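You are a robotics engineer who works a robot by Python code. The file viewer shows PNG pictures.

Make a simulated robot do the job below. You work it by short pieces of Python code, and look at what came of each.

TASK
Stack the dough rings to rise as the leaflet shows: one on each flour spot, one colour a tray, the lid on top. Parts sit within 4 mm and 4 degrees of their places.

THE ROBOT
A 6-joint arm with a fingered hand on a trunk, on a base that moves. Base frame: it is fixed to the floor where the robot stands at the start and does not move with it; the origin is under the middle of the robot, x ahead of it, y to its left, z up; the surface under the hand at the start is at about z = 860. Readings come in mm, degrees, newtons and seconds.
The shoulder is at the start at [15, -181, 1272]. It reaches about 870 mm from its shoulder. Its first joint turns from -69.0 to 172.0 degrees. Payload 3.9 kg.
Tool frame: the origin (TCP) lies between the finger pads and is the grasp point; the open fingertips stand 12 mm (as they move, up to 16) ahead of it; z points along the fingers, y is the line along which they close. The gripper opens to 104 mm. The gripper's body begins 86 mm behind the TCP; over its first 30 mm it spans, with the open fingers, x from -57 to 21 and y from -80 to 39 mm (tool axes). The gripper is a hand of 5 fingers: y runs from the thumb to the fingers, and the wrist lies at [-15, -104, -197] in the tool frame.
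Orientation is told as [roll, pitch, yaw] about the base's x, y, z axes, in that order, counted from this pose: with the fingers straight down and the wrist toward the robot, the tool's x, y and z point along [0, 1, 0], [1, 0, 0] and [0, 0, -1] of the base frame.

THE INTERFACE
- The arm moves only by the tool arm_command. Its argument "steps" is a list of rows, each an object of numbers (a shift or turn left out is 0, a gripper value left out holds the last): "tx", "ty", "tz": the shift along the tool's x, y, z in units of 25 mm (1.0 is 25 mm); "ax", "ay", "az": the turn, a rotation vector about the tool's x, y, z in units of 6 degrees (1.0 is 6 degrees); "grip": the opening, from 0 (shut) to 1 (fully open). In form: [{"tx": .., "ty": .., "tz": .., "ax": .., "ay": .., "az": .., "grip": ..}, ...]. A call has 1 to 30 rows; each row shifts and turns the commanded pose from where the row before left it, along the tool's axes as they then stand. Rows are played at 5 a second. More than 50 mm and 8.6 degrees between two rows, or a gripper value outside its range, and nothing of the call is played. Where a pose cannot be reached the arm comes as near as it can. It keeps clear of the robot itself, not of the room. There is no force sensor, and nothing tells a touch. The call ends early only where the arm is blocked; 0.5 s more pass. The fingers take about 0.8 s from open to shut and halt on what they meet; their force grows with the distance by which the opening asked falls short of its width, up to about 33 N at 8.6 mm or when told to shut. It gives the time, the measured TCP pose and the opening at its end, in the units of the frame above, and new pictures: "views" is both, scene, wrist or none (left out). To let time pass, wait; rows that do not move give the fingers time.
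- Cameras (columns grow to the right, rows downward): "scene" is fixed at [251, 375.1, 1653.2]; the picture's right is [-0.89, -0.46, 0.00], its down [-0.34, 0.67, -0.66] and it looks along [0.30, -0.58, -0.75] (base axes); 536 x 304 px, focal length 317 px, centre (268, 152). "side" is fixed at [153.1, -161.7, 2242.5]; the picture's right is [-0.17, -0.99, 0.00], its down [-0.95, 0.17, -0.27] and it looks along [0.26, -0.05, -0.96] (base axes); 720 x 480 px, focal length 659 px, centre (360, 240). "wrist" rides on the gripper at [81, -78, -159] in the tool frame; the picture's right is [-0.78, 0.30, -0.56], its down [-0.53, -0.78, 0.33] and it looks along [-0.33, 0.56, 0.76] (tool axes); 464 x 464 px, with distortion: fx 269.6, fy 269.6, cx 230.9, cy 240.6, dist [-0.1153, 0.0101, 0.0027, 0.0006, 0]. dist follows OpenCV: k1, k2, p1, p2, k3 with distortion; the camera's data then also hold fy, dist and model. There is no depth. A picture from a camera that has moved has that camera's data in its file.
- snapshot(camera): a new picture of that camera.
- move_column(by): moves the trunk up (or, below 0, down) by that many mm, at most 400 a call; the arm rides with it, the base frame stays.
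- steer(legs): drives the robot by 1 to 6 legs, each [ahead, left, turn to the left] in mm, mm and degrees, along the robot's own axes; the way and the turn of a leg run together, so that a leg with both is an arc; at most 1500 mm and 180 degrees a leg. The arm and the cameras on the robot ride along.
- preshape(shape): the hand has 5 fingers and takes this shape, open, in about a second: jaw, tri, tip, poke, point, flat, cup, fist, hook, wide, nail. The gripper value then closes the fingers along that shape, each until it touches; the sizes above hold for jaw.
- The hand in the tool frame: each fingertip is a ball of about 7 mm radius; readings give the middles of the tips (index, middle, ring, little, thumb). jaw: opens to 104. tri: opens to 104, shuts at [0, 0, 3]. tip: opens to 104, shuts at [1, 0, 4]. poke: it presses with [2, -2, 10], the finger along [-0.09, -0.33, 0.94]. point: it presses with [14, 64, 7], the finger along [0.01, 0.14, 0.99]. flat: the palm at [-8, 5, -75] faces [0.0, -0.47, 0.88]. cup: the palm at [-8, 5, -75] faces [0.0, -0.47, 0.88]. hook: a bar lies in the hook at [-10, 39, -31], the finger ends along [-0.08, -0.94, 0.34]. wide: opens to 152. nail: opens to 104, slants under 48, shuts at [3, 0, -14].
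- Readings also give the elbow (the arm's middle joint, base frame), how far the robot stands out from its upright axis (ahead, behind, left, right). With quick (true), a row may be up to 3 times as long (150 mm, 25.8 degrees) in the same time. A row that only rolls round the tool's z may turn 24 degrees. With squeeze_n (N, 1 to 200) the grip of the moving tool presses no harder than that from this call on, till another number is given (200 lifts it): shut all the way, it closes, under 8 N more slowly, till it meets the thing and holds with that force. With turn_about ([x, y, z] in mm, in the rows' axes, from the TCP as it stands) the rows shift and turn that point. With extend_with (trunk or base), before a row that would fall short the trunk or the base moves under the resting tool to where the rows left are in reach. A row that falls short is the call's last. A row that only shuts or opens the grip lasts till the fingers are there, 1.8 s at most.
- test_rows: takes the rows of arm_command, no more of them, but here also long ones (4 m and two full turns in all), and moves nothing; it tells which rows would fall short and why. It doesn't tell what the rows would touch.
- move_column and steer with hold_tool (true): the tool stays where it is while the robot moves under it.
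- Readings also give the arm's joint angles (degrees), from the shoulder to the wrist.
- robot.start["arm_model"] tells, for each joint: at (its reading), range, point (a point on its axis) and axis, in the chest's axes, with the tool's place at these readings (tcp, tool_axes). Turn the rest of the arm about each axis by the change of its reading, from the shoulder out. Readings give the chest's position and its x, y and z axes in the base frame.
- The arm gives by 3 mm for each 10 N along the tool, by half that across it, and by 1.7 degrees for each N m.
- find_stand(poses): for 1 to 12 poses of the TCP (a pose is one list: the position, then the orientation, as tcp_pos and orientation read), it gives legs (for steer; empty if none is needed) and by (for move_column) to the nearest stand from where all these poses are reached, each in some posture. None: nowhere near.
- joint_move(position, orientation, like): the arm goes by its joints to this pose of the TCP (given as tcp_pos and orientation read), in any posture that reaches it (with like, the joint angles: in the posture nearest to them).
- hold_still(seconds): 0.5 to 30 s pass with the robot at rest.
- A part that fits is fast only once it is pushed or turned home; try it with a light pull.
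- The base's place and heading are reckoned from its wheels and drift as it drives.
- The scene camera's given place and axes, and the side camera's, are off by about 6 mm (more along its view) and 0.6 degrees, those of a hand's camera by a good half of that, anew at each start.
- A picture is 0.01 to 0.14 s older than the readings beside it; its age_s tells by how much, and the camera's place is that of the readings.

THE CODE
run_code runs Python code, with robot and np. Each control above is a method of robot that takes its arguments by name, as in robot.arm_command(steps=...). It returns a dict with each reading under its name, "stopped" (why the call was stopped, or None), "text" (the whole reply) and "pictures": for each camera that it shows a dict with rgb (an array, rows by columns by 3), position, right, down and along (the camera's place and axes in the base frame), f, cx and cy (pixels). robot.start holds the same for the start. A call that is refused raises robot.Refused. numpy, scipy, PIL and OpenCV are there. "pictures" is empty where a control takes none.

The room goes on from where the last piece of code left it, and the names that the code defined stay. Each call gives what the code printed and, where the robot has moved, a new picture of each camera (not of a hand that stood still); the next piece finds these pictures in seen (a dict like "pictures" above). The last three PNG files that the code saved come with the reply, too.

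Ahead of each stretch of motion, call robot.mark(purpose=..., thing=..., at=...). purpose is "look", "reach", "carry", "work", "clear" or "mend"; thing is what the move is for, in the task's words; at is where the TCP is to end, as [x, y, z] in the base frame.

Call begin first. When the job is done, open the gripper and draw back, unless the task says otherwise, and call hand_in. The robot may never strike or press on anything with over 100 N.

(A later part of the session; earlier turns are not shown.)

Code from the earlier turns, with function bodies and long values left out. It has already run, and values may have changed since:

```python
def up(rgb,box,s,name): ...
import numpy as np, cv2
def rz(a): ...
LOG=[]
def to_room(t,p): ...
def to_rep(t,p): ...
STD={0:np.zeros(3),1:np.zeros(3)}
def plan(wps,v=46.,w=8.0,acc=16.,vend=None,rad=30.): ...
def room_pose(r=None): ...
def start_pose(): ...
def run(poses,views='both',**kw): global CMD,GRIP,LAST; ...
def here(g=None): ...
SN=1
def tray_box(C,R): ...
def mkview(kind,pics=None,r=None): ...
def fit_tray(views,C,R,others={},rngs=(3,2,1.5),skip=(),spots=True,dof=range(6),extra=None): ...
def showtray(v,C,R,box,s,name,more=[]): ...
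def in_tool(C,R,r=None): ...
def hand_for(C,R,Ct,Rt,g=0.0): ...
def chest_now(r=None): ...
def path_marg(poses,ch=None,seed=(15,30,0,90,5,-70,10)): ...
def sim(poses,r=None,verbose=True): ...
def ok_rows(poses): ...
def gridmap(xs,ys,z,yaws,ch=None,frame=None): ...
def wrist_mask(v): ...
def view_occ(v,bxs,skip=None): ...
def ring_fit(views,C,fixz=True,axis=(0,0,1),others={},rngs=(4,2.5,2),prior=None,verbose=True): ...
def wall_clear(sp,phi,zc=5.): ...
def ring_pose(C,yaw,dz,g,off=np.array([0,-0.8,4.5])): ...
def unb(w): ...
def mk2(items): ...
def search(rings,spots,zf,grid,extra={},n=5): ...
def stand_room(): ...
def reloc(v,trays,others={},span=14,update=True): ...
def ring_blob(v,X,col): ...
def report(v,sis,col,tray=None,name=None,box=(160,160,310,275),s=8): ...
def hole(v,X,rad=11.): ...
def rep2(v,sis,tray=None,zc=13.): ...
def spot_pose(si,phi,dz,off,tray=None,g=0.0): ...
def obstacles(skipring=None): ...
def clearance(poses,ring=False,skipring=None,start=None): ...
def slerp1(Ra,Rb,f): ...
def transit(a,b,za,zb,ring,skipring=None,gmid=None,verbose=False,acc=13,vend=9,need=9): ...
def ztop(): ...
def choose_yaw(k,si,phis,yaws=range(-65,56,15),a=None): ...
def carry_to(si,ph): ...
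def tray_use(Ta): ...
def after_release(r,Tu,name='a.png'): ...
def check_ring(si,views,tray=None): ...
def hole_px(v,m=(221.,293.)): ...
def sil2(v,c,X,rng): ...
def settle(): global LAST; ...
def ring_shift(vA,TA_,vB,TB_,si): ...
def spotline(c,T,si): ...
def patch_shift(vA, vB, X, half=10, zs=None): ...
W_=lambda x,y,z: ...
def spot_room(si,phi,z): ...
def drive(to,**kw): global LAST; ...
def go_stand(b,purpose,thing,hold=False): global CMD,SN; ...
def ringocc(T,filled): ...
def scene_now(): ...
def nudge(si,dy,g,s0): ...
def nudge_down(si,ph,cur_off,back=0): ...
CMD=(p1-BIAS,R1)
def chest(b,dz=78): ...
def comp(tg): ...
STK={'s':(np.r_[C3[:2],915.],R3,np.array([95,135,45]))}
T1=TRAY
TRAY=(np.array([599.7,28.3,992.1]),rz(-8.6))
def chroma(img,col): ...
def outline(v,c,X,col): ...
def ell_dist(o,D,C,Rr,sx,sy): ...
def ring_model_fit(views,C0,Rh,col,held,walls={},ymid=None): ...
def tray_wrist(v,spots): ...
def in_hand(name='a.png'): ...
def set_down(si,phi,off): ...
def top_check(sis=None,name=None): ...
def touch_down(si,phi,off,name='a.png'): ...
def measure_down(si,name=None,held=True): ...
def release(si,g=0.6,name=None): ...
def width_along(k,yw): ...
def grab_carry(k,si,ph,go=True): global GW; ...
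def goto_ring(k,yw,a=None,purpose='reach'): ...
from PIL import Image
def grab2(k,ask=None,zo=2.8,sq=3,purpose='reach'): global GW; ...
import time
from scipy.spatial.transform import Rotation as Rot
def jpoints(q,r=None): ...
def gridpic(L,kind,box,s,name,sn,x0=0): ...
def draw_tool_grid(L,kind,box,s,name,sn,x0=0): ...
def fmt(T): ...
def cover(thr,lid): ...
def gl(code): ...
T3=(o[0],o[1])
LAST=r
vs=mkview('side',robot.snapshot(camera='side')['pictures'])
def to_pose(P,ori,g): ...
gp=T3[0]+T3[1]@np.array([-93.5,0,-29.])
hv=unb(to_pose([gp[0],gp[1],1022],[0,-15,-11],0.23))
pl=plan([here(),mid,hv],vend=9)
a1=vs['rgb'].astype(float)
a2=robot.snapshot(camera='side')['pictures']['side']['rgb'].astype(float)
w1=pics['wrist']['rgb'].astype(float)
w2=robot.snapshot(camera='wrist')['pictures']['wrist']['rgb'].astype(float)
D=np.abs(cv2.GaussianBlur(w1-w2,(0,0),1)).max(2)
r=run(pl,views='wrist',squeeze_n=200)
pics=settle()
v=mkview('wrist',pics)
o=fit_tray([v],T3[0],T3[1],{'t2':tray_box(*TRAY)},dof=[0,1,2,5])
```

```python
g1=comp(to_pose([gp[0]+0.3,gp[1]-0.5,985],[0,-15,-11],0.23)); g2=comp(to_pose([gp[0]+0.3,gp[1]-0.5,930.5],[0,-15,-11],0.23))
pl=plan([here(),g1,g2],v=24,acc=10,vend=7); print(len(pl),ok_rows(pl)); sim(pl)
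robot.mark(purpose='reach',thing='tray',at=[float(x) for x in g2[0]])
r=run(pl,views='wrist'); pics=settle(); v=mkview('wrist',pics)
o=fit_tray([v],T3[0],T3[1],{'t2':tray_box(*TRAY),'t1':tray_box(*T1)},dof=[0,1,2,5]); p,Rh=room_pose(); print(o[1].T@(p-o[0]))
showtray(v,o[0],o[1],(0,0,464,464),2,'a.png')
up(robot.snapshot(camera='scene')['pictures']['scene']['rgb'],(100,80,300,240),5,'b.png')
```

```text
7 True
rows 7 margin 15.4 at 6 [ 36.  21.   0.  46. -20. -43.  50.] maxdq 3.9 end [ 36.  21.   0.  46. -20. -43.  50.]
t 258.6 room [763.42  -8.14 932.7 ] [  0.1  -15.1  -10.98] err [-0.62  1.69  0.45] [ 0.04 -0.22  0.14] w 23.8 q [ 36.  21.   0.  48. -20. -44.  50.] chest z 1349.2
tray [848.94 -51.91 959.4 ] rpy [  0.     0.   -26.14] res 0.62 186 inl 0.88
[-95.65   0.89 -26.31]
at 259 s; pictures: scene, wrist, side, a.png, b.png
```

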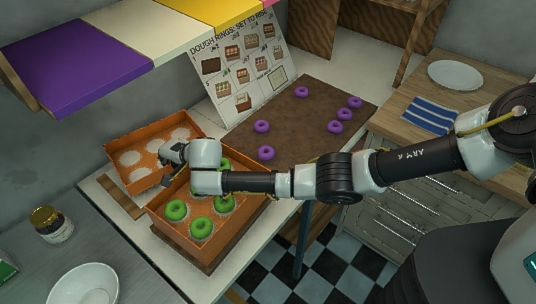

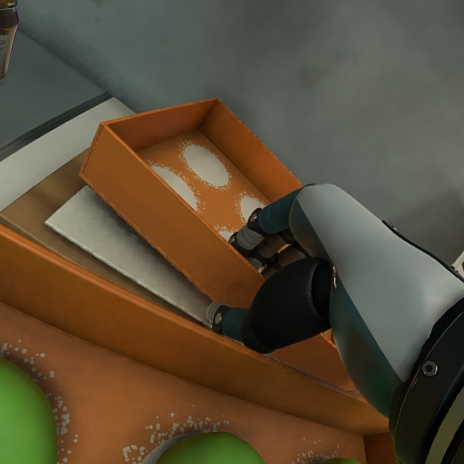

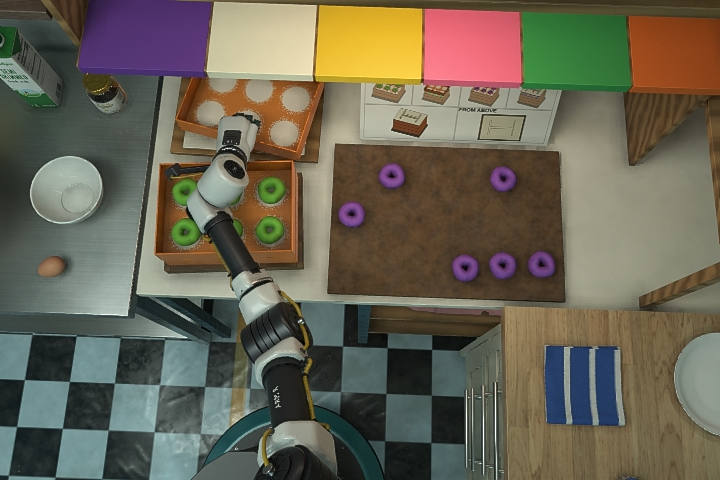

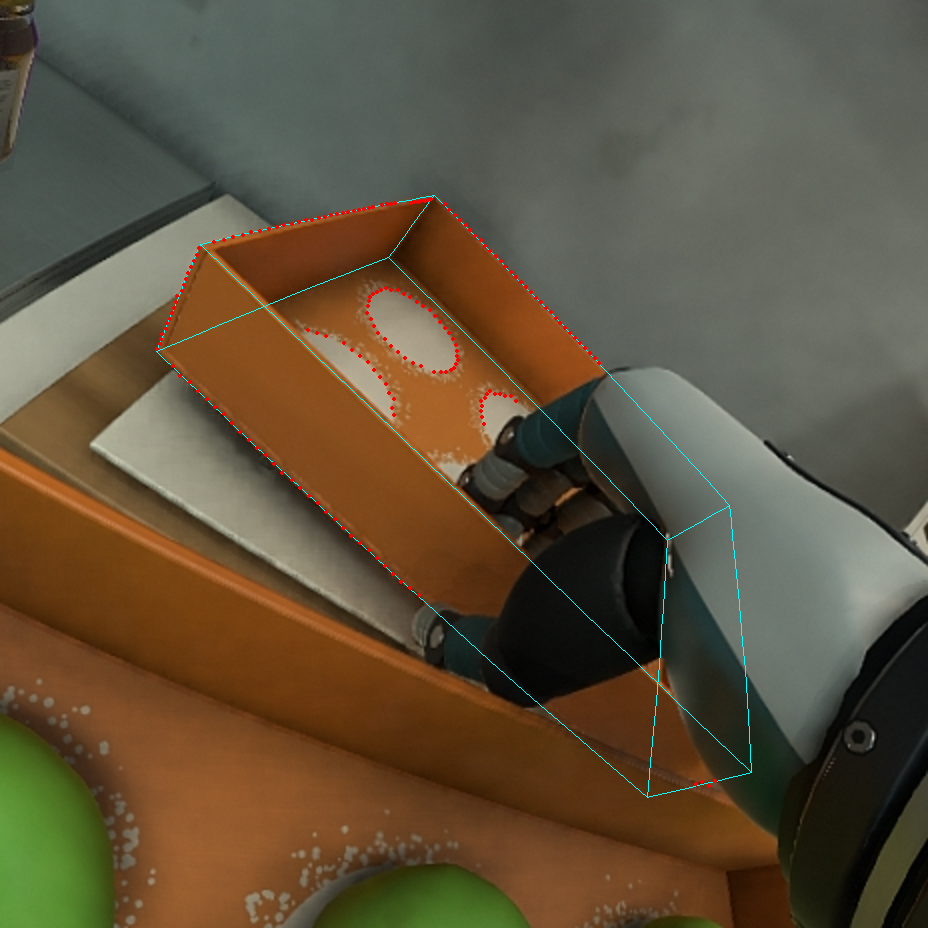

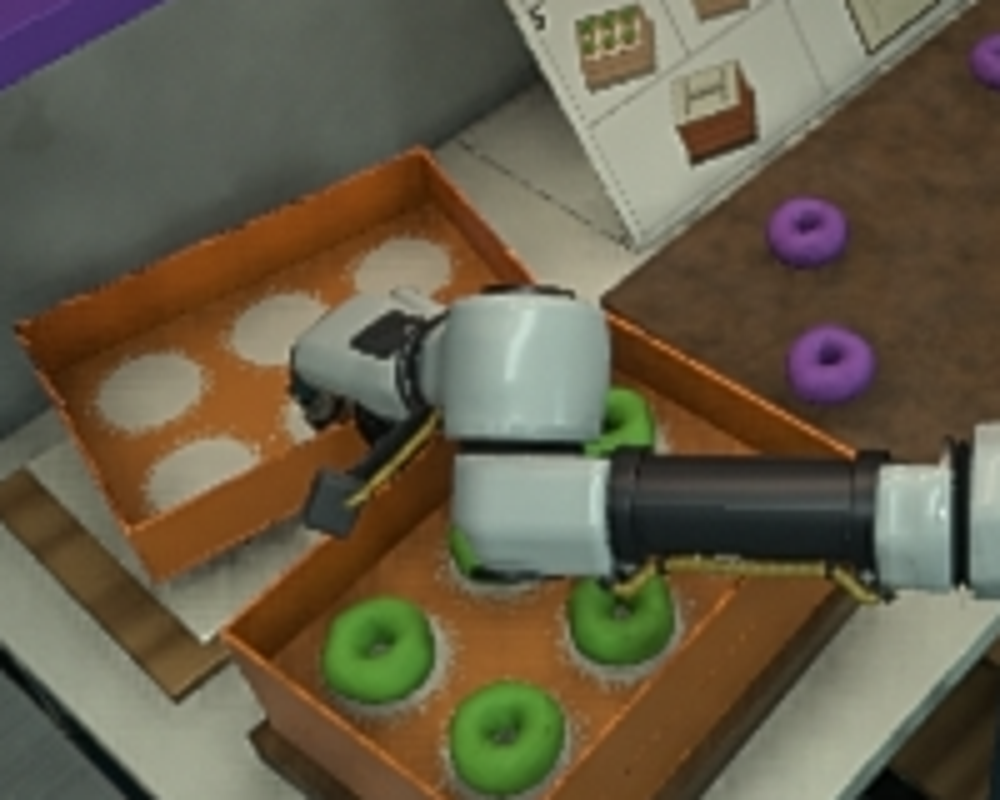

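```python
p,R=start_pose(); p2=p+rz(-26)@np.array([2.0,0,-3.0])
robot.mark(purpose='reach',thing='tray',at=[float(x) for x in p2])
run([(p2,R,0.15),(p2,R,0.0)],views=None,squeeze_n=200)
pics=settle(); v=mkview('wrist',pics); o=fit_tray([v],o[0],o[1],{'t2':tray_box(*TRAY),'t1':tray_box(*T1)},rngs=(6,3,2),dof=[0,1,2,5]); p,Rh=room_pose(); print(o[1].T@(p-o[0]), LAST['fingertips'])
showtray(v,o[0],o[1],(0,0,464,464),2,'a.png')
```

```text
t 261.3 room [766.04 -10.11 930.1 ] [  0.2  -15.   -10.98] err [0.18 0.56 0.85] [ 0.15 -0.14  0.17] w 0.1 q [ 36.  21.   0.  46. -21. -43.  50.] chest z 1349.2
tray [852.21 -47.39 958.19] rpy [  0.     0.   -21.67] res 1.19 196 inl 0.68
[-93.5    1.89 -28.76] [[6.5, 3.9, 3.5], [-11.6, 2.4, 2.5], [-27.4, -0.4, 0.7], [-41.9, 1.9, -12.3], [0.4, -8.0, 1.0]]
at 261 s; pictures: scene, wrist, side, a.png
```

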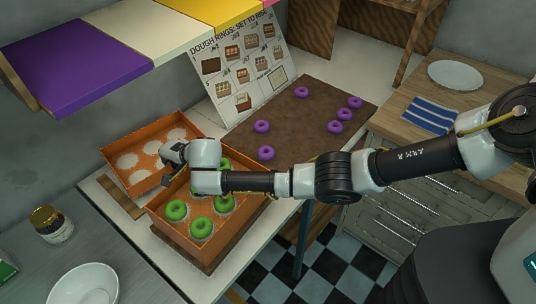

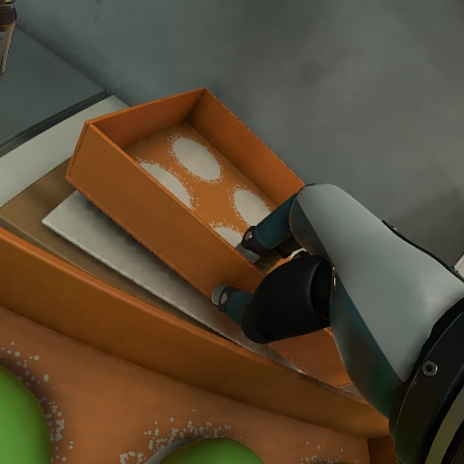

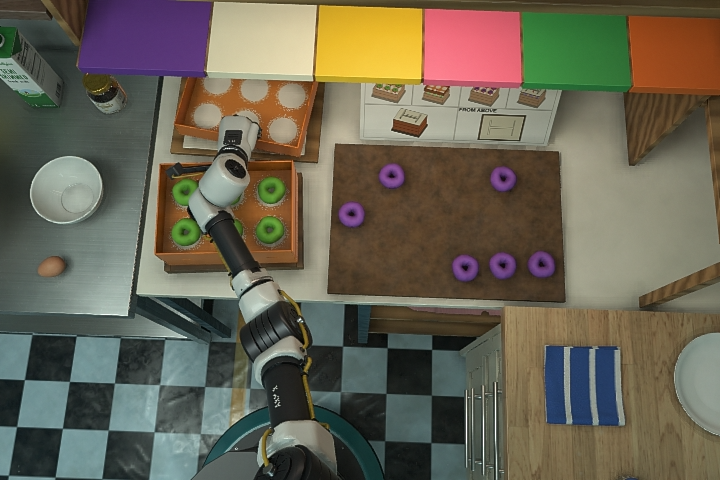

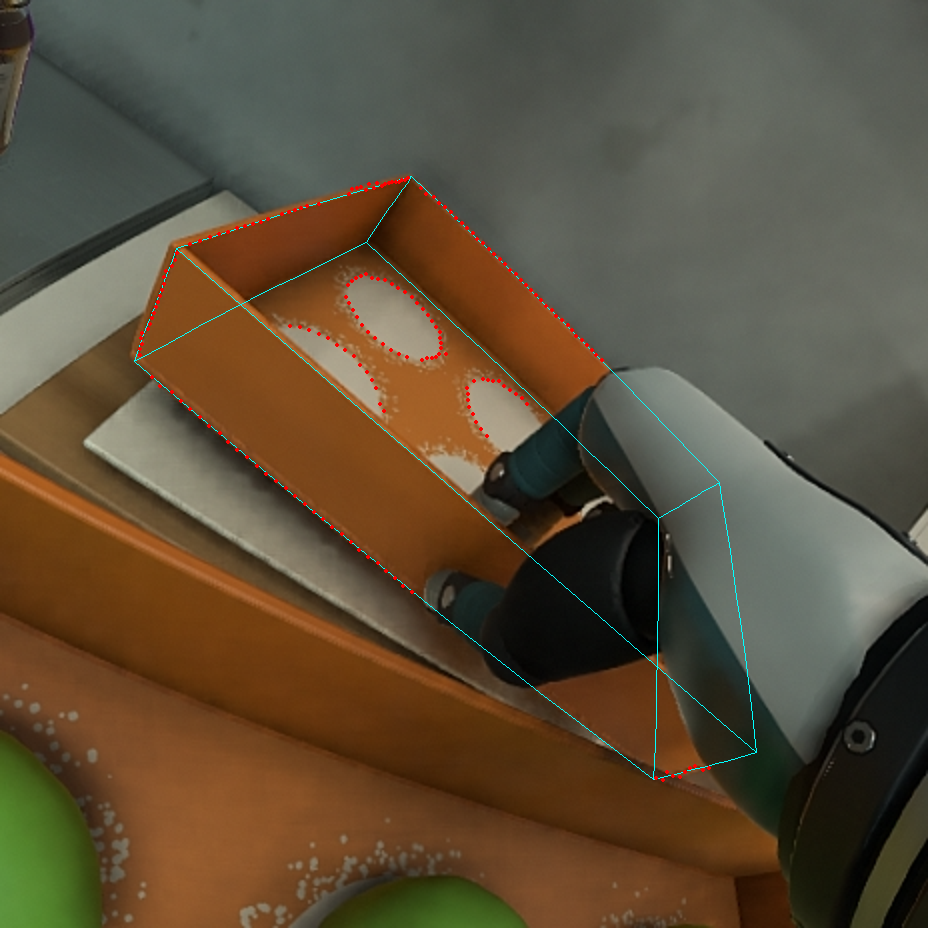

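```python
p,R=start_pose(); Rw=lambda a:Rot.from_rotvec(rz(-16)@np.array([0,np.radians(a),0])).as_matrix()
ps_=[(p+[dx,0,z],Rw(-a)@R,0.0) for dx,z,a in ((0,4,0),(0,11,0.7),(0.5,21,2),(1,32,3.5),(1.5,41,4.6),(2,45,5))]
robot.mark(purpose='carry',thing='tray',at=[float(x) for x in ps_[-1][0]]); print(ok_rows(ps_))
r=run(ps_,views='wrist'); pics=settle(); v=mkview('wrist',pics); vs=mkview('side',robot.snapshot(camera='side')['pictures']); vc=mkview('scene',robot.snapshot(camera='scene')['pictures'])
oth={'t2':tray_box(*TRAY),'t1':tray_box(*T1)}
o=fit_tray([v,vs,vc],np.array([854,-44,1003.]),rz(-21),oth,rngs=(8,5,3,2)); o=fit_tray([v,vs,vc],o[0],o[1],oth)
Ct3,Rt3=in_tool(o[0],o[1]); print(Ct3,Rt3.round(3)); p,Rh=room_pose(); print(o[1].T@(p-o[0]))
showtray(v,o[0],o[1],(0,0,464,464),2,'a.png'); showtray(vc,o[0],o[1],(80,80,260,220),5,'b.png')
```

```text
True
t 262.9 room [768.64 -10.48 976.4 ] [ -0.2  -19.7  -10.88] err [0.78 0.16 2.15] [0.2  0.14 0.16] w 0.1 q [ 33.  22.   0.  56. -22. -47.  50.] chest z 1349.2
tray [ 851.93  -44.71 1010.51] rpy [ -0.34  -3.91 -21.9 ] res 1.11 574 inl 0.76
tray [ 851.91  -44.73 1010.47] rpy [ -0.31  -3.91 -21.88] res 1.05 556 inl 0.8
[-16.72  94.96  -4.01] [[-0.19  0.98  0.02]
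 [ 0.94  0.18  0.28]
 [ 0.27  0.07 -0.96]]
[-91.76  -0.04 -29.88]
at 263 s; pictures: scene, wrist, side, a.png, b.png
```

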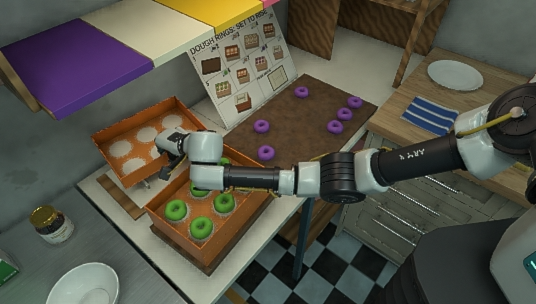

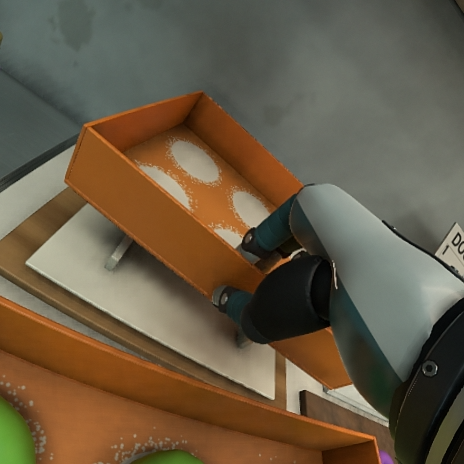

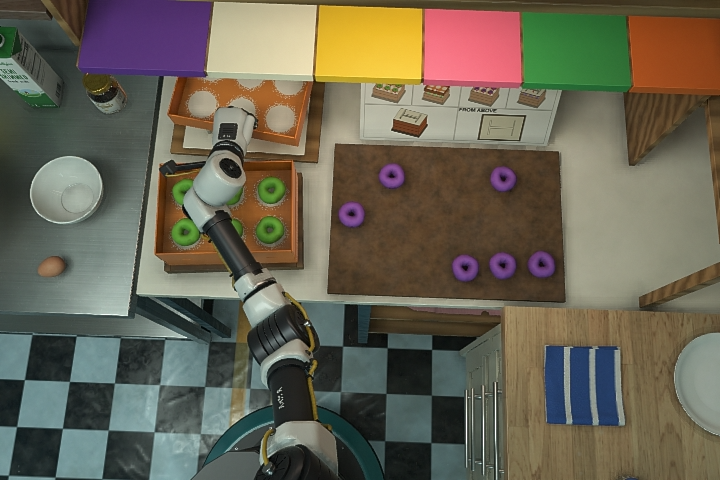

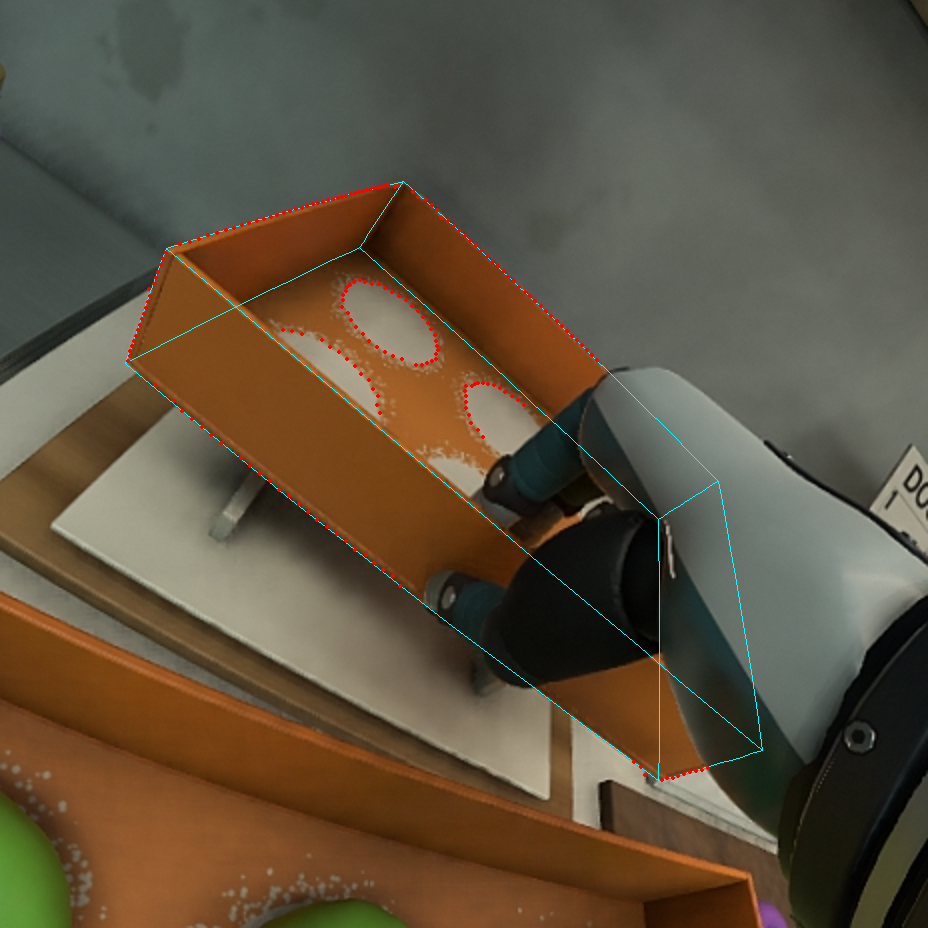

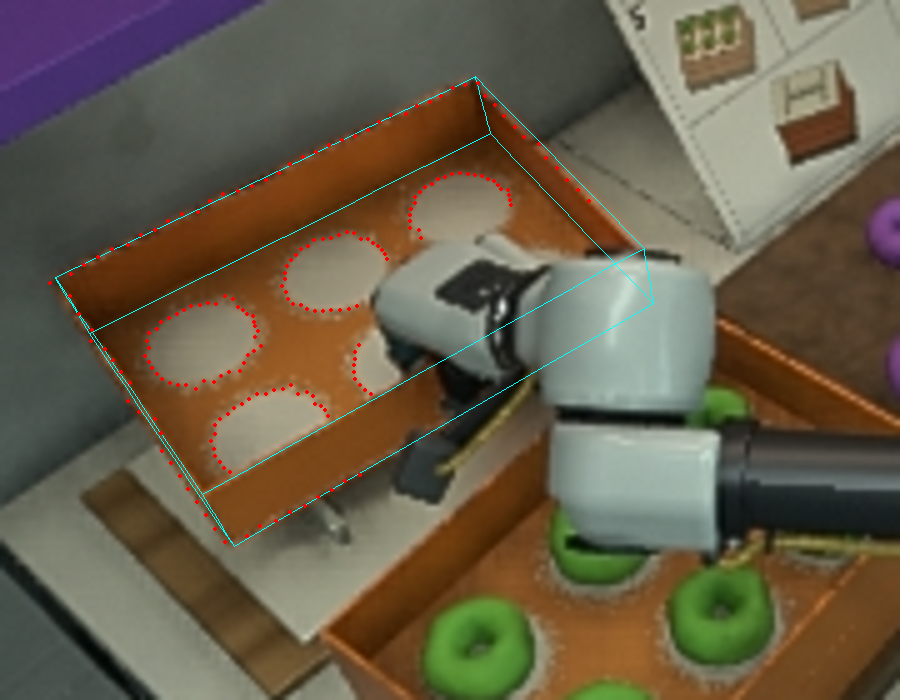

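```python
AIM3=np.array([600.3,28.1,1042.1]); R3=rz(-8.55)
w1=unb(hand_for(np.array([846,-42,1072.]),rz(-20)@Rot.from_euler('y',-2,degrees=True).as_matrix(),Ct3,Rt3))
w2=unb(hand_for(AIM3+[25,-6,28],rz(-9.5),Ct3,Rt3)); w3=unb(hand_for(AIM3+[0,0,16],R3,Ct3,Rt3))
pl=plan([here(),w1,w2,w3],v=30,w=5,acc=8,vend=6); out=sim(pl); print(ok_rows(pl))
t=STD[SN]
for P in pl:
    Rr=rz(t[2])@P[1]; C=to_room(t,P[0])+Rr@Ct3; Rq=Rr@Rt3; B=np.array([C+Rq@[sx*95,sy*135,-52] for sx in(-1,1) for sy in (-1,1)]); Bl=(B-TRAY[0])@TRAY[1]
    print(C.round(),'low',Bl[:,2].min().round(1),'gap',(Bl[:,0].min()-95).round())
```

```text
rows 15 margin 11.1 at 14 [ -2.  12.   0. 124. -18. -78.  35.] maxdq 8.3 end [ -2.  12.   0. 124. -18. -78.  35.]
True
[ 850.  -44. 1016.] low -35.5 gap 44.0
[ 849.  -44. 1029.] low -21.5 gap 43.0
[ 847.  -44. 1049.] low 0.0 gap 42.0
[ 836.  -41. 1067.] low 19.4 gap 31.0
[ 812.  -34. 1071.] low 24.4 gap 9.0
[ 784.  -26. 1071.] low 24.5 gap -17.0
[ 756.  -17. 1071.] low 24.7 gap -44.0
[ 728.   -9. 1071.] low 24.8 gap -70.0
[ 700.   -1. 1070.] low 25.0 gap -96.0
[ 671.    7. 1070.] low 25.2 gap -123.0
[ 645.   15. 1070.] low 25.3 gap -147.0
[ 625.   20. 1067.] low 22.7 gap -166.0
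[ 611.   24. 1063.] low 18.6 gap -179.0
[ 603.   26. 1059.] low 15.1 gap -186.0
[ 600.   27. 1058.] low 13.6 gap -190.0
at 263 s; pictures: scene, wrist, side
```

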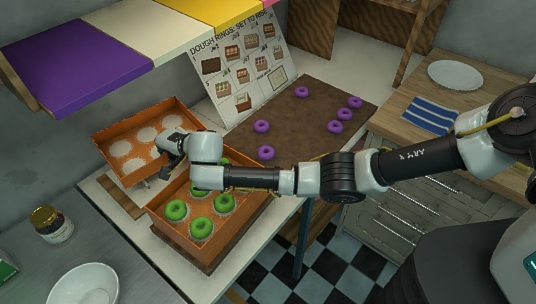

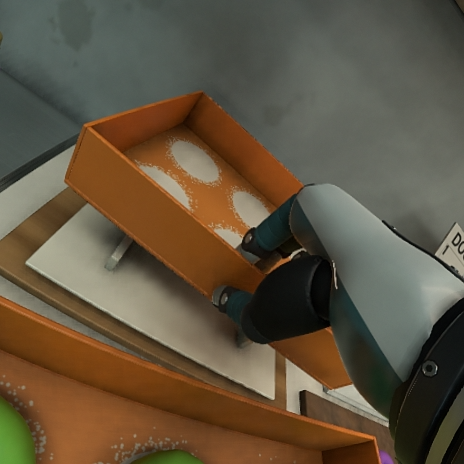

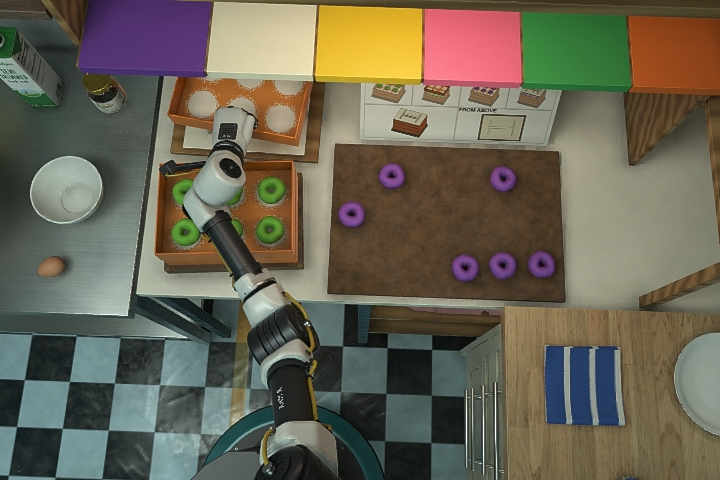

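```python
w3=unb(hand_for(AIM3+[0,0,19],R3,Ct3,Rt3)); pl=plan([here(),w1,w2,w3],v=30,w=5,acc=8,vend=6)
robot.mark(purpose='carry',thing='tray',at=[float(x) for x in w3[0]]); r=run(pl,views='wrist')
pics=settle(); v=mkview('wrist',pics); vs=mkview('side',robot.snapshot(camera='side')['pictures']); vc=mkview('scene',robot.snapshot(camera='scene')['pictures'])
p,Rh=room_pose(); o=(p+Rh@Ct3,Rh@Rt3)
o=fit_tray([vs,vc],o[0],o[1],{},rngs=(5,3,2)); o=fit_tray([vs,vc],o[0],o[1],{}); ow=fit_tray([v],o[0],o[1],{},rngs=(6,3,2)); oa=fit_tray([v,vs,vc],o[0],o[1],{})
print(in_tool(o[0],o[1]))
showtray(vs,o[0],o[1],(140,140,320,290),6,'a.png'); showtray(vc,o[0],o[1],(120,100,300,270),5,'b.png')
```

```text
t 266.8 room [ 509.95   42.51 1031.6 ] [  0.9  -15.8    1.92] err [0.81 2.3  0.78] [-0.07  0.28 -0.11] w 0.1 q [ -0.  10.   0. 124. -19. -80.  34.] chest z 1349.7
tray [ 598.3    31.2  1060.95] rpy [-0.45  1.42 -7.83] res 0.76 610 inl 0.72
tray [ 598.36   31.27 1061.07] rpy [-0.48  1.49 -7.86] res 0.63 590 inl 0.8
tray [ 600.13   30.72 1060.12] rpy [-0.56  0.54 -8.06] res 0.62 206 inl 0.86
tray [ 598.97   30.16 1060.51] rpy [-0.2   0.99 -7.83] res 0.93 783 inl 0.77
(array([-15.  ,  93.43,  -4.83]), array([[-0.17,  0.98,  0.02],
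       [ 0.94,  0.16,  0.3 ],
       [ 0.29,  0.07, -0.95]]))
at 267 s; pictures: scene, wrist, side, a.png, b.png
```

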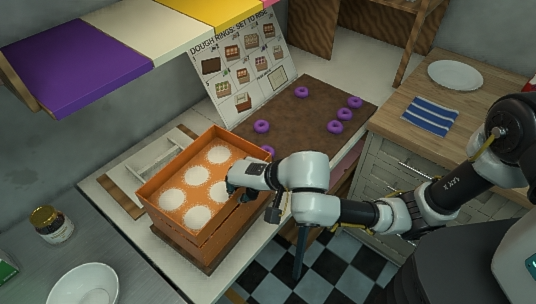

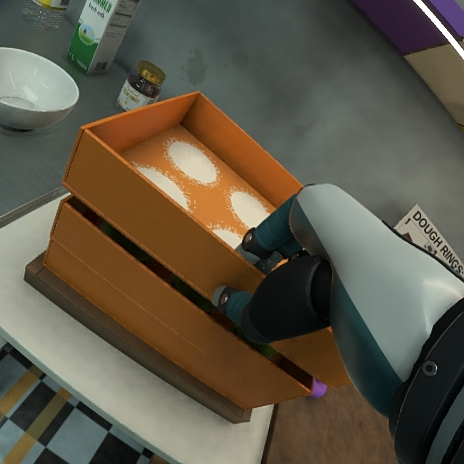

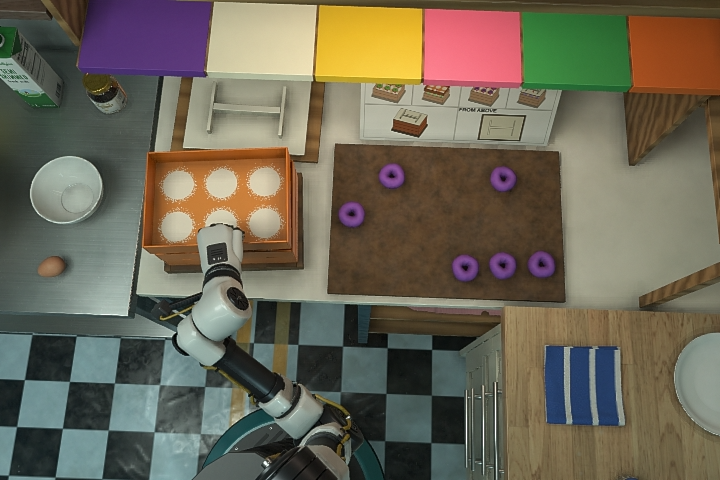

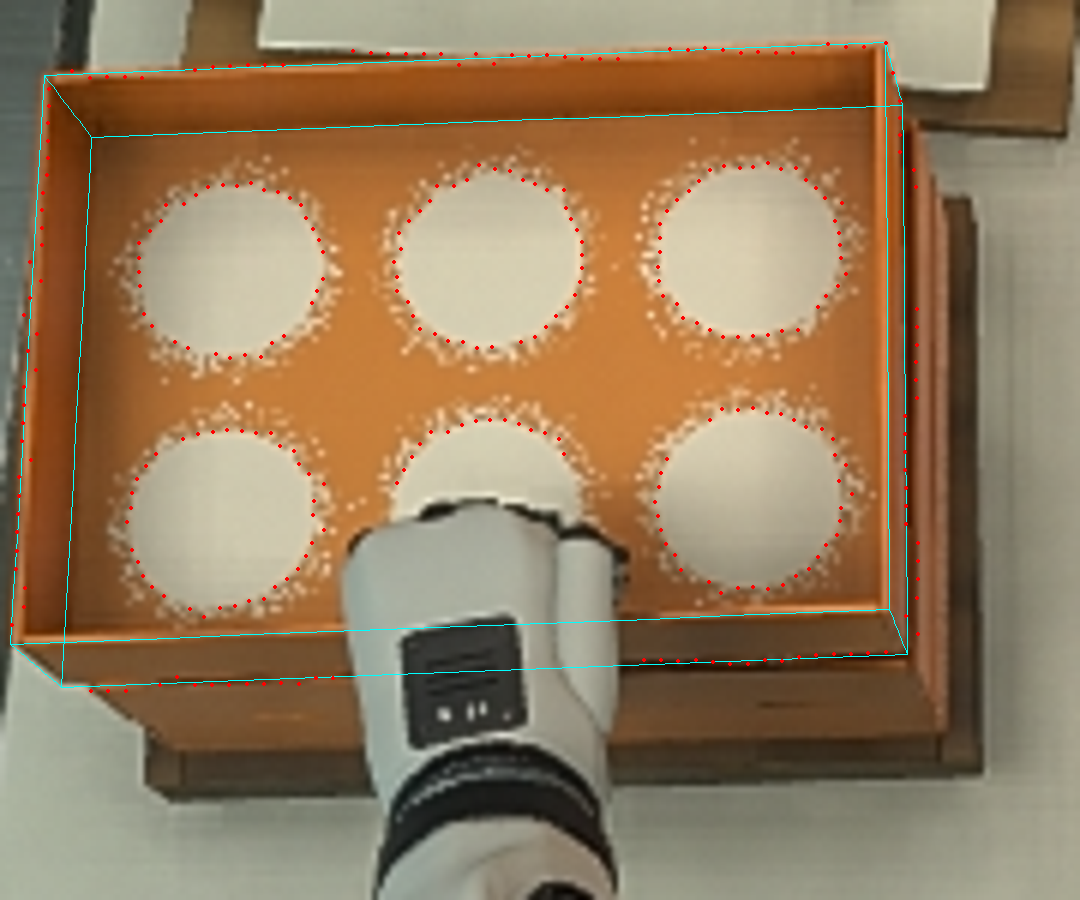

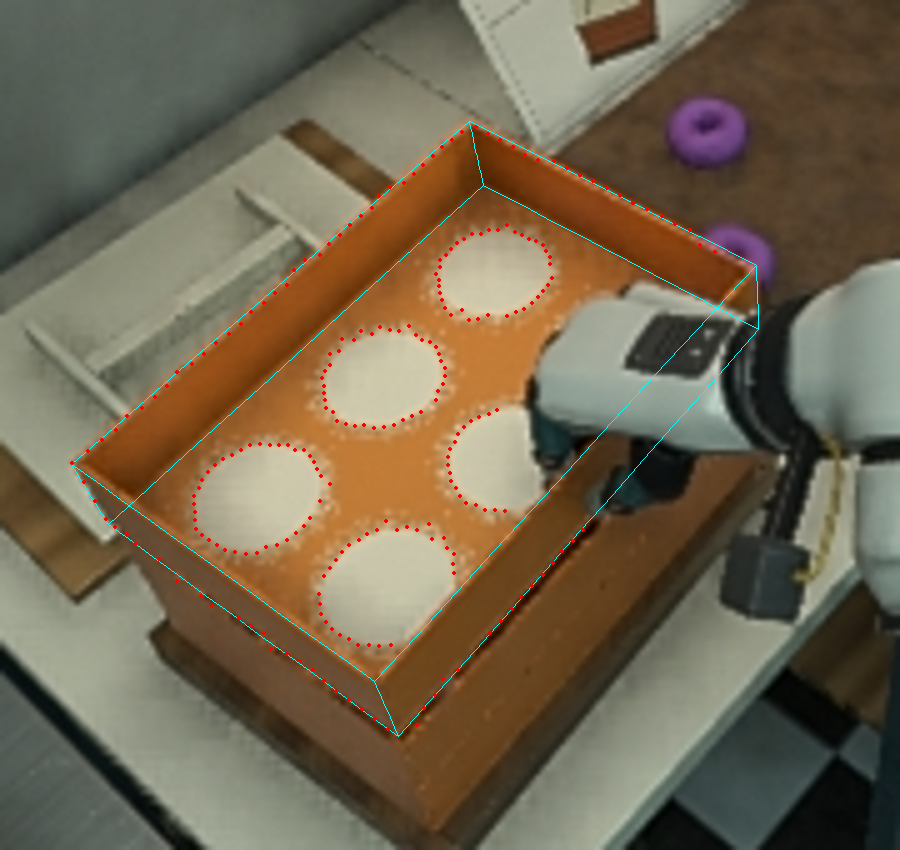

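```python
oth={'t3':tray_box(ow[0],ow[1])}
o2=fit_tray([v],TRAY[0],TRAY[1],oth,rngs=(5,3,2),dof=[0,1,5],spots=False)
reloc(v,[T1,TRAY],oth,5,update=False)
showtray(v,ow[0],ow[1],(10,80,370,440),3,'a.png',more=[(TRAY[0],TRAY[1]),(T1[0],T1[1])])
ow2=fit_tray([v],o[0],o[1],{},rngs=(6,3,2),dof=[0,1,5])
os_=fit_tray([vs],o[0],o[1],{},dof=[0,1,5]); oc_=fit_tray([vc],o[0],o[1],{},dof=[0,1,5])
```

```text
tray [601.57  27.75 992.1 ] rpy [ 0.    0.   -8.94] res 0.67 68 inl 0.78
drift [-2.17  5.17  0.65  0.98] res 0.18 120
Traceback (most recent call last):
  File "code157", line 4, in <module>
    showtray(v,ow[0],ow[1],(10,80,370,440),3,'a.png',more=[(TRAY[0],TRAY[1]),(T1[0],T1[1])])
    ~~~~~~~~^^^^^^^^^^^^^^^^^^^^^^^^^^^^^^^^^^^^^^^^^^^^^^^^^^^^^^^^^^^^^^^^^^^^^^^^^^^^^^^^
ValueError: operands could not be broadcast together with shapes (3,) (2,)
at 267 s; pictures: none, as the robot has not moved
```

```python
Cm=np.array([598.6,31.4,1060.8]); Rm=Rot.from_euler('xyz',[-0.5,1.1,-7.95],degrees=True).as_matrix()
def rel_target(Cm,Rm,Ca,Ra,g=0.0,base=None):
    t=STD[SN]; p,R=base or start_pose(); pr=to_room(t,p); Rr=rz(t[2])@R; D=Ra@Rm.T
    return (to_rep(t,Ca+D@(pr-Cm)), rz(-t[2])@D@Rr, g)
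Ca=np.array([600.0,28.2,1042.1]); Ra=rz(-8.58)
ps_=[rel_target(Cm,Rm,Ca+[0,0,z],Ra) for z in (15,10,6,3,0.5,-1.2)]
ps_[0]=((ps_[0][0]+here()[0])/2-[0,0,1],ps_[0][1],0.0)
robot.mark(purpose='carry',thing='tray',at=[float(x) for x in ps_[-1][0]]); print(ok_rows(ps_)); r=run(ps_,views='wrist')
pics=settle(); v=mkview('wrist',pics); vs=mkview('side',robot.snapshot(camera='side')['pictures']); vc=mkview('scene',robot.snapshot(camera='scene')['pictures'])
o=fit_tray([vs,vc],Ca,Ra,{},rngs=(3,2,1.5)); ow=fit_tray([v],o[0],o[1],{},rngs=(4,3,2))
up(v['rgb'],(10,80,370,440),3,'a.png'); showtray(vc,o[0],o[1],(120,100,300,270),5,'b.png')
```

```text
True
t 268.2 room [ 509.28   41.88 1010.5 ] [  1.4  -17.4    1.25] err [-0.71  2.84  1.35] [ 0.11 -0.15 -0.04] w 0.1 q [ -3.  10.   0. 122. -21. -73.  37.] chest z 1350.1
tray [ 600.09   28.42 1043.35] rpy [ 0.13  0.47 -8.27] res 0.63 542 inl 0.84
tray [ 599.07   27.27 1043.57] rpy [-0.09 -0.88 -8.48] res 0.69 207 inl 0.76
at 268 s; pictures: scene, wrist, side, a.png, b.png
```

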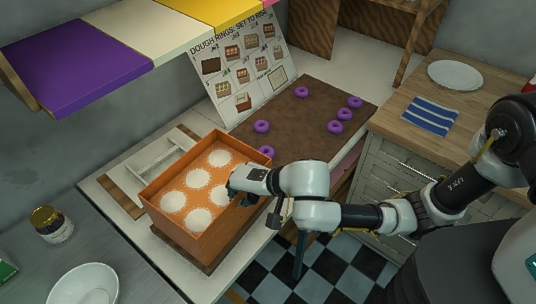

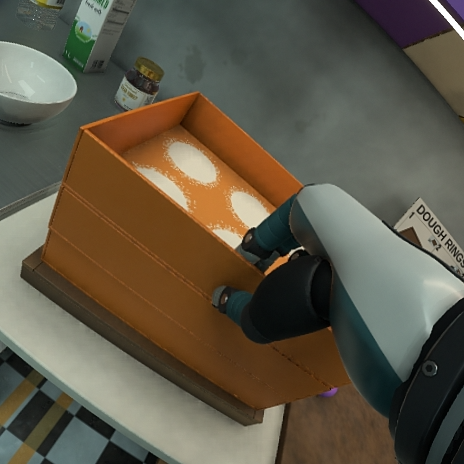

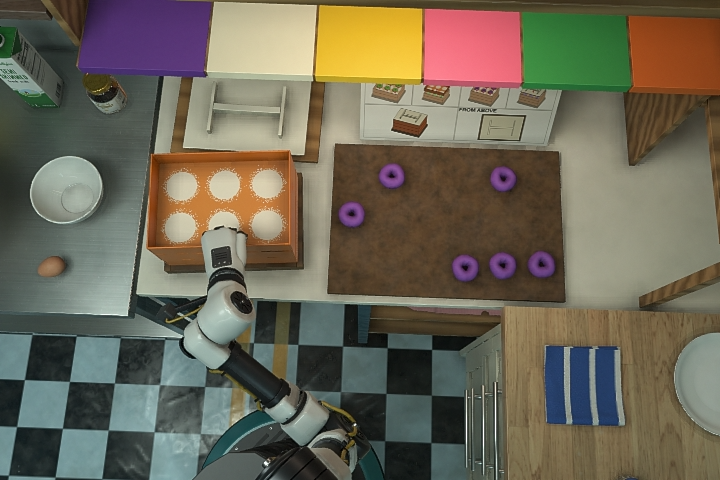

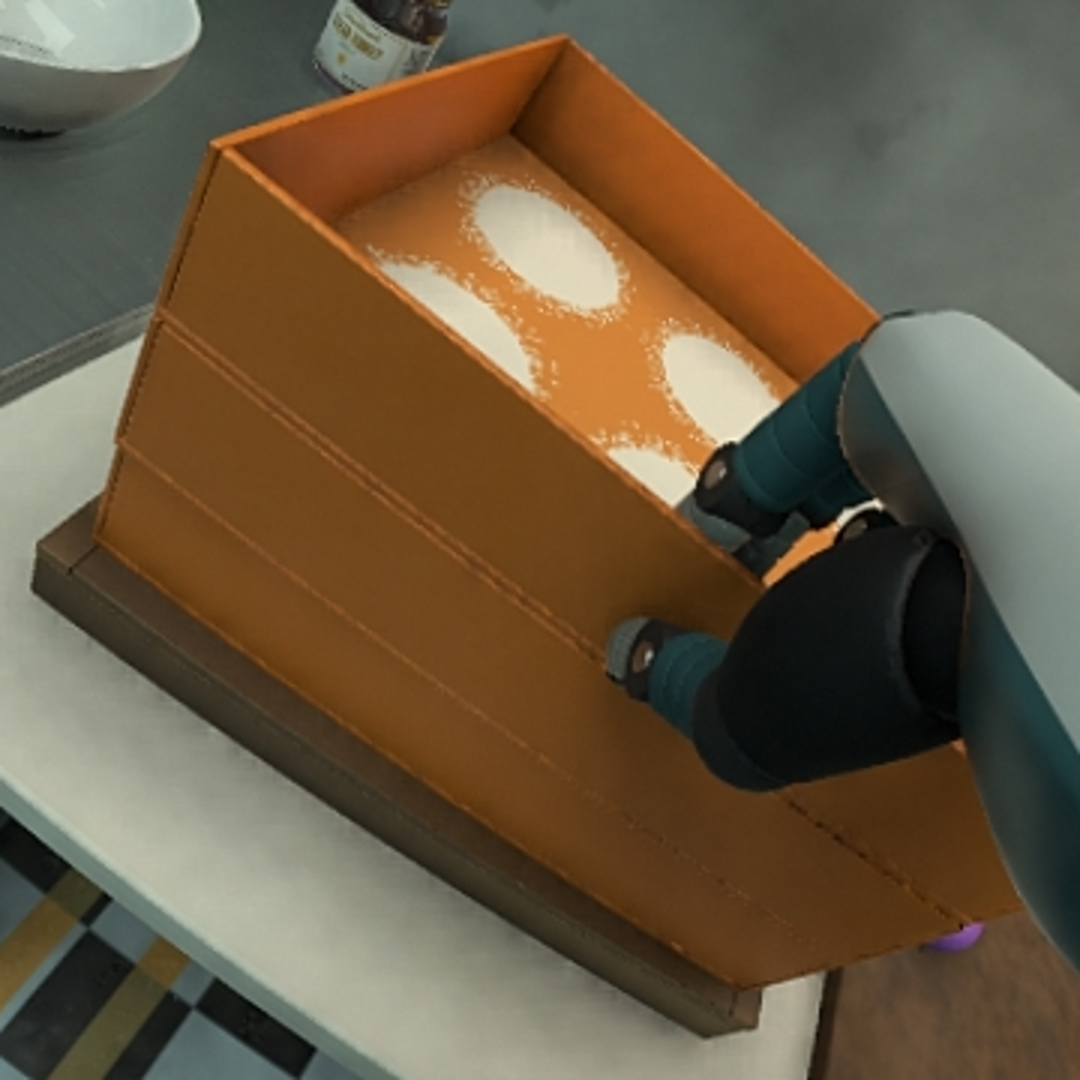

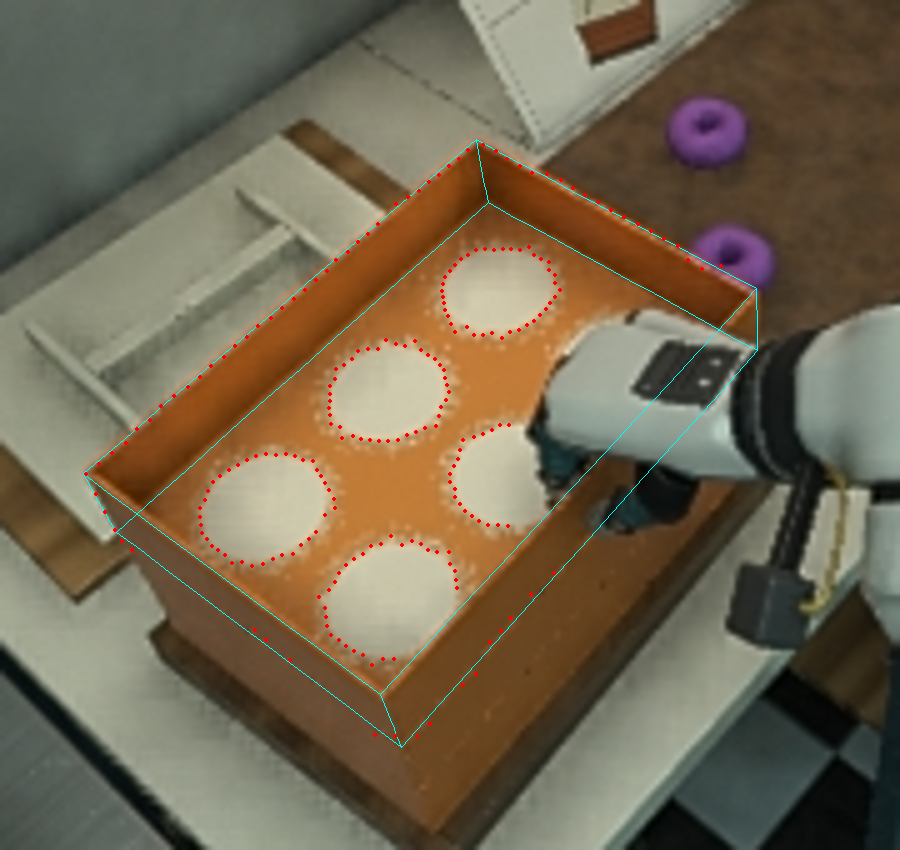

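```python
p,R=start_pose(); p2=p+[0,0,-2.0]
robot.mark(purpose='carry',thing='tray',at=[float(x) for x in p2]); run([(p2,R,0.0),(p2,R,0.0)],views=None)
robot.mark(purpose='clear',thing='tray',at=[float(x) for x in p2]); run([(p2,R,0.25)],views='wrist')
pics=settle(); v=mkview('wrist',pics); vs=mkview('side',robot.snapshot(camera='side')['pictures']); vc=mkview('scene',robot.snapshot(camera='scene')['pictures'])
o=fit_tray([vs,vc],Ca,Ra,{},rngs=(3,2,1.5)); ow=fit_tray([v],o[0],o[1],{},rngs=(4,3,2))
up(v['rgb'],(10,80,370,440),3,'a.png'); up(vs['rgb'],(140,140,320,290),6,'b.png')
```

```text
t 268.6 room [ 509.38   41.68 1010.4 ] [  1.5  -17.5    1.25] err [-0.61  2.64  3.25] [ 0.21 -0.25 -0.01] w 0.1 q [ -4.  11.   0. 122. -20. -73.  37.] chest z 1349.8
t 269.9 room [ 510.49   40.99 1007.6 ] [  1.3  -17.5    1.25] err [0.49 1.94 0.45] [ 0.02 -0.25 -0.06] w 24.7 q [ -4.  10.   0. 121. -21. -72.  37.] chest z 1349.3
tray [ 600.44   28.71 1041.63] rpy [ 0.16  0.76 -8.27] res 0.6 534 inl 0.83
tray [ 599.68   27.   1041.07] rpy [-0.1  -0.01 -8.42] res 0.76 193 inl 0.78
at 270 s; pictures: scene, wrist, side, a.png, b.png
```

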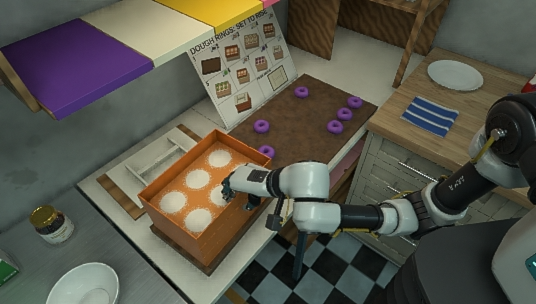

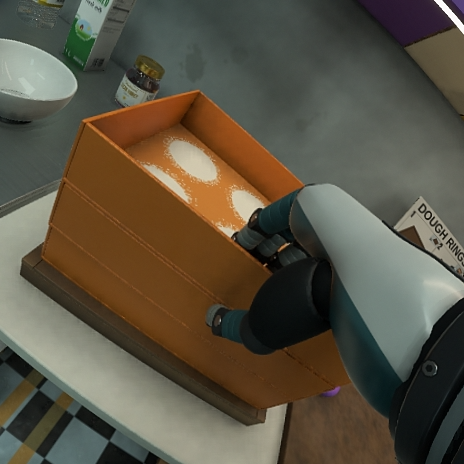

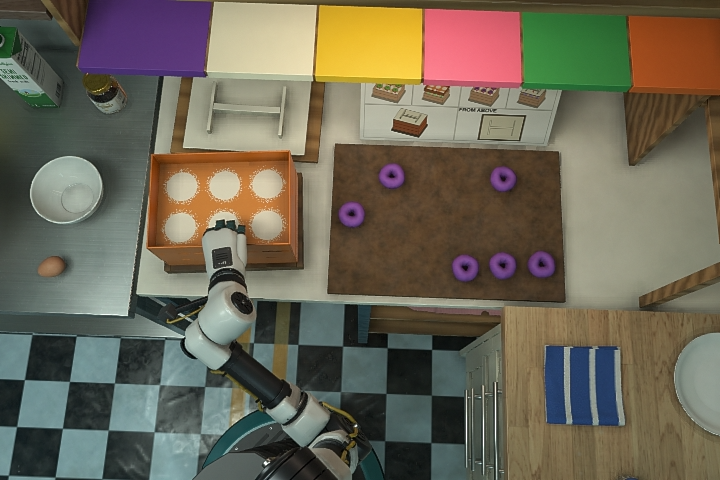

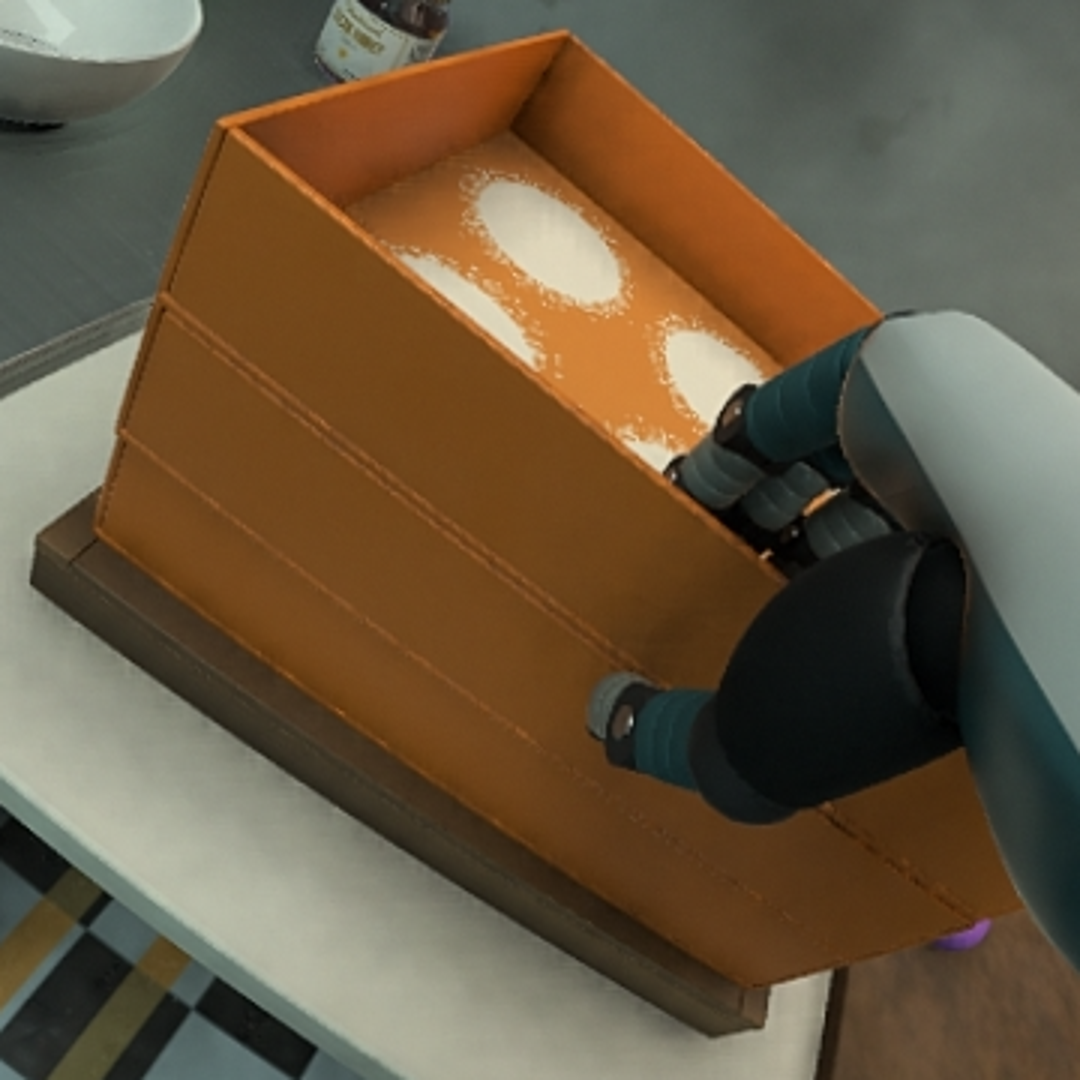

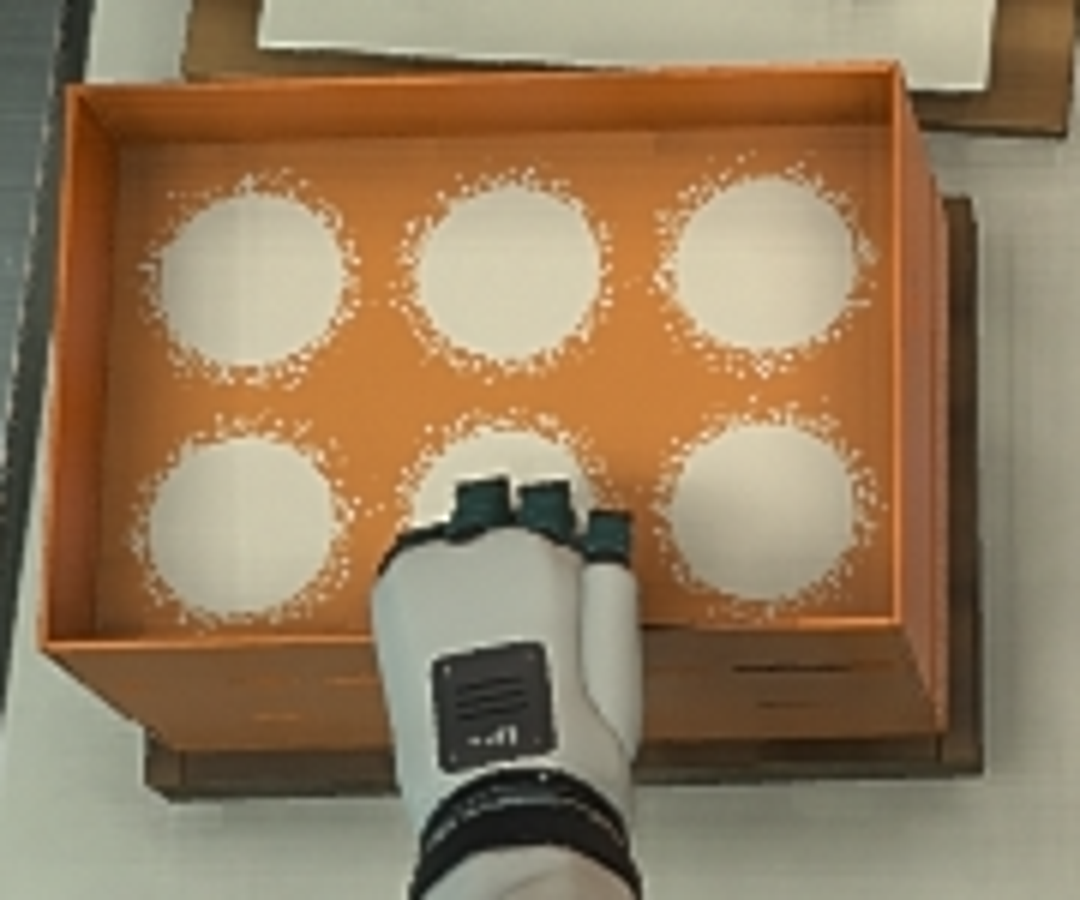

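```python
def bright(a,g=0.6): return np.clip((a/255.)**g*255*1.15,0,255).astype(np.uint8)
ims=[]
for a in (LOG[54]['pictures']['wrist']['rgb'],[L for L in LOG if abs(L['time_s']-266.8)<.3][0]['pictures']['wrist']['rgb'],v['rgb']):
    ims.append(np.array(Image.fromarray(bright(a)[150:290,30:170]).resize((560,560),Image.BICUBIC)))
Image.fromarray(np.hstack(ims)).save('a.png')
up(bright(v['rgb']),(250,310,370,430),8,'b.png')
up(bright(vc['rgb']),(130,170,280,280),7,'c.png')
```

```text
at 270 s; pictures: a.png, b.png, c.png
```

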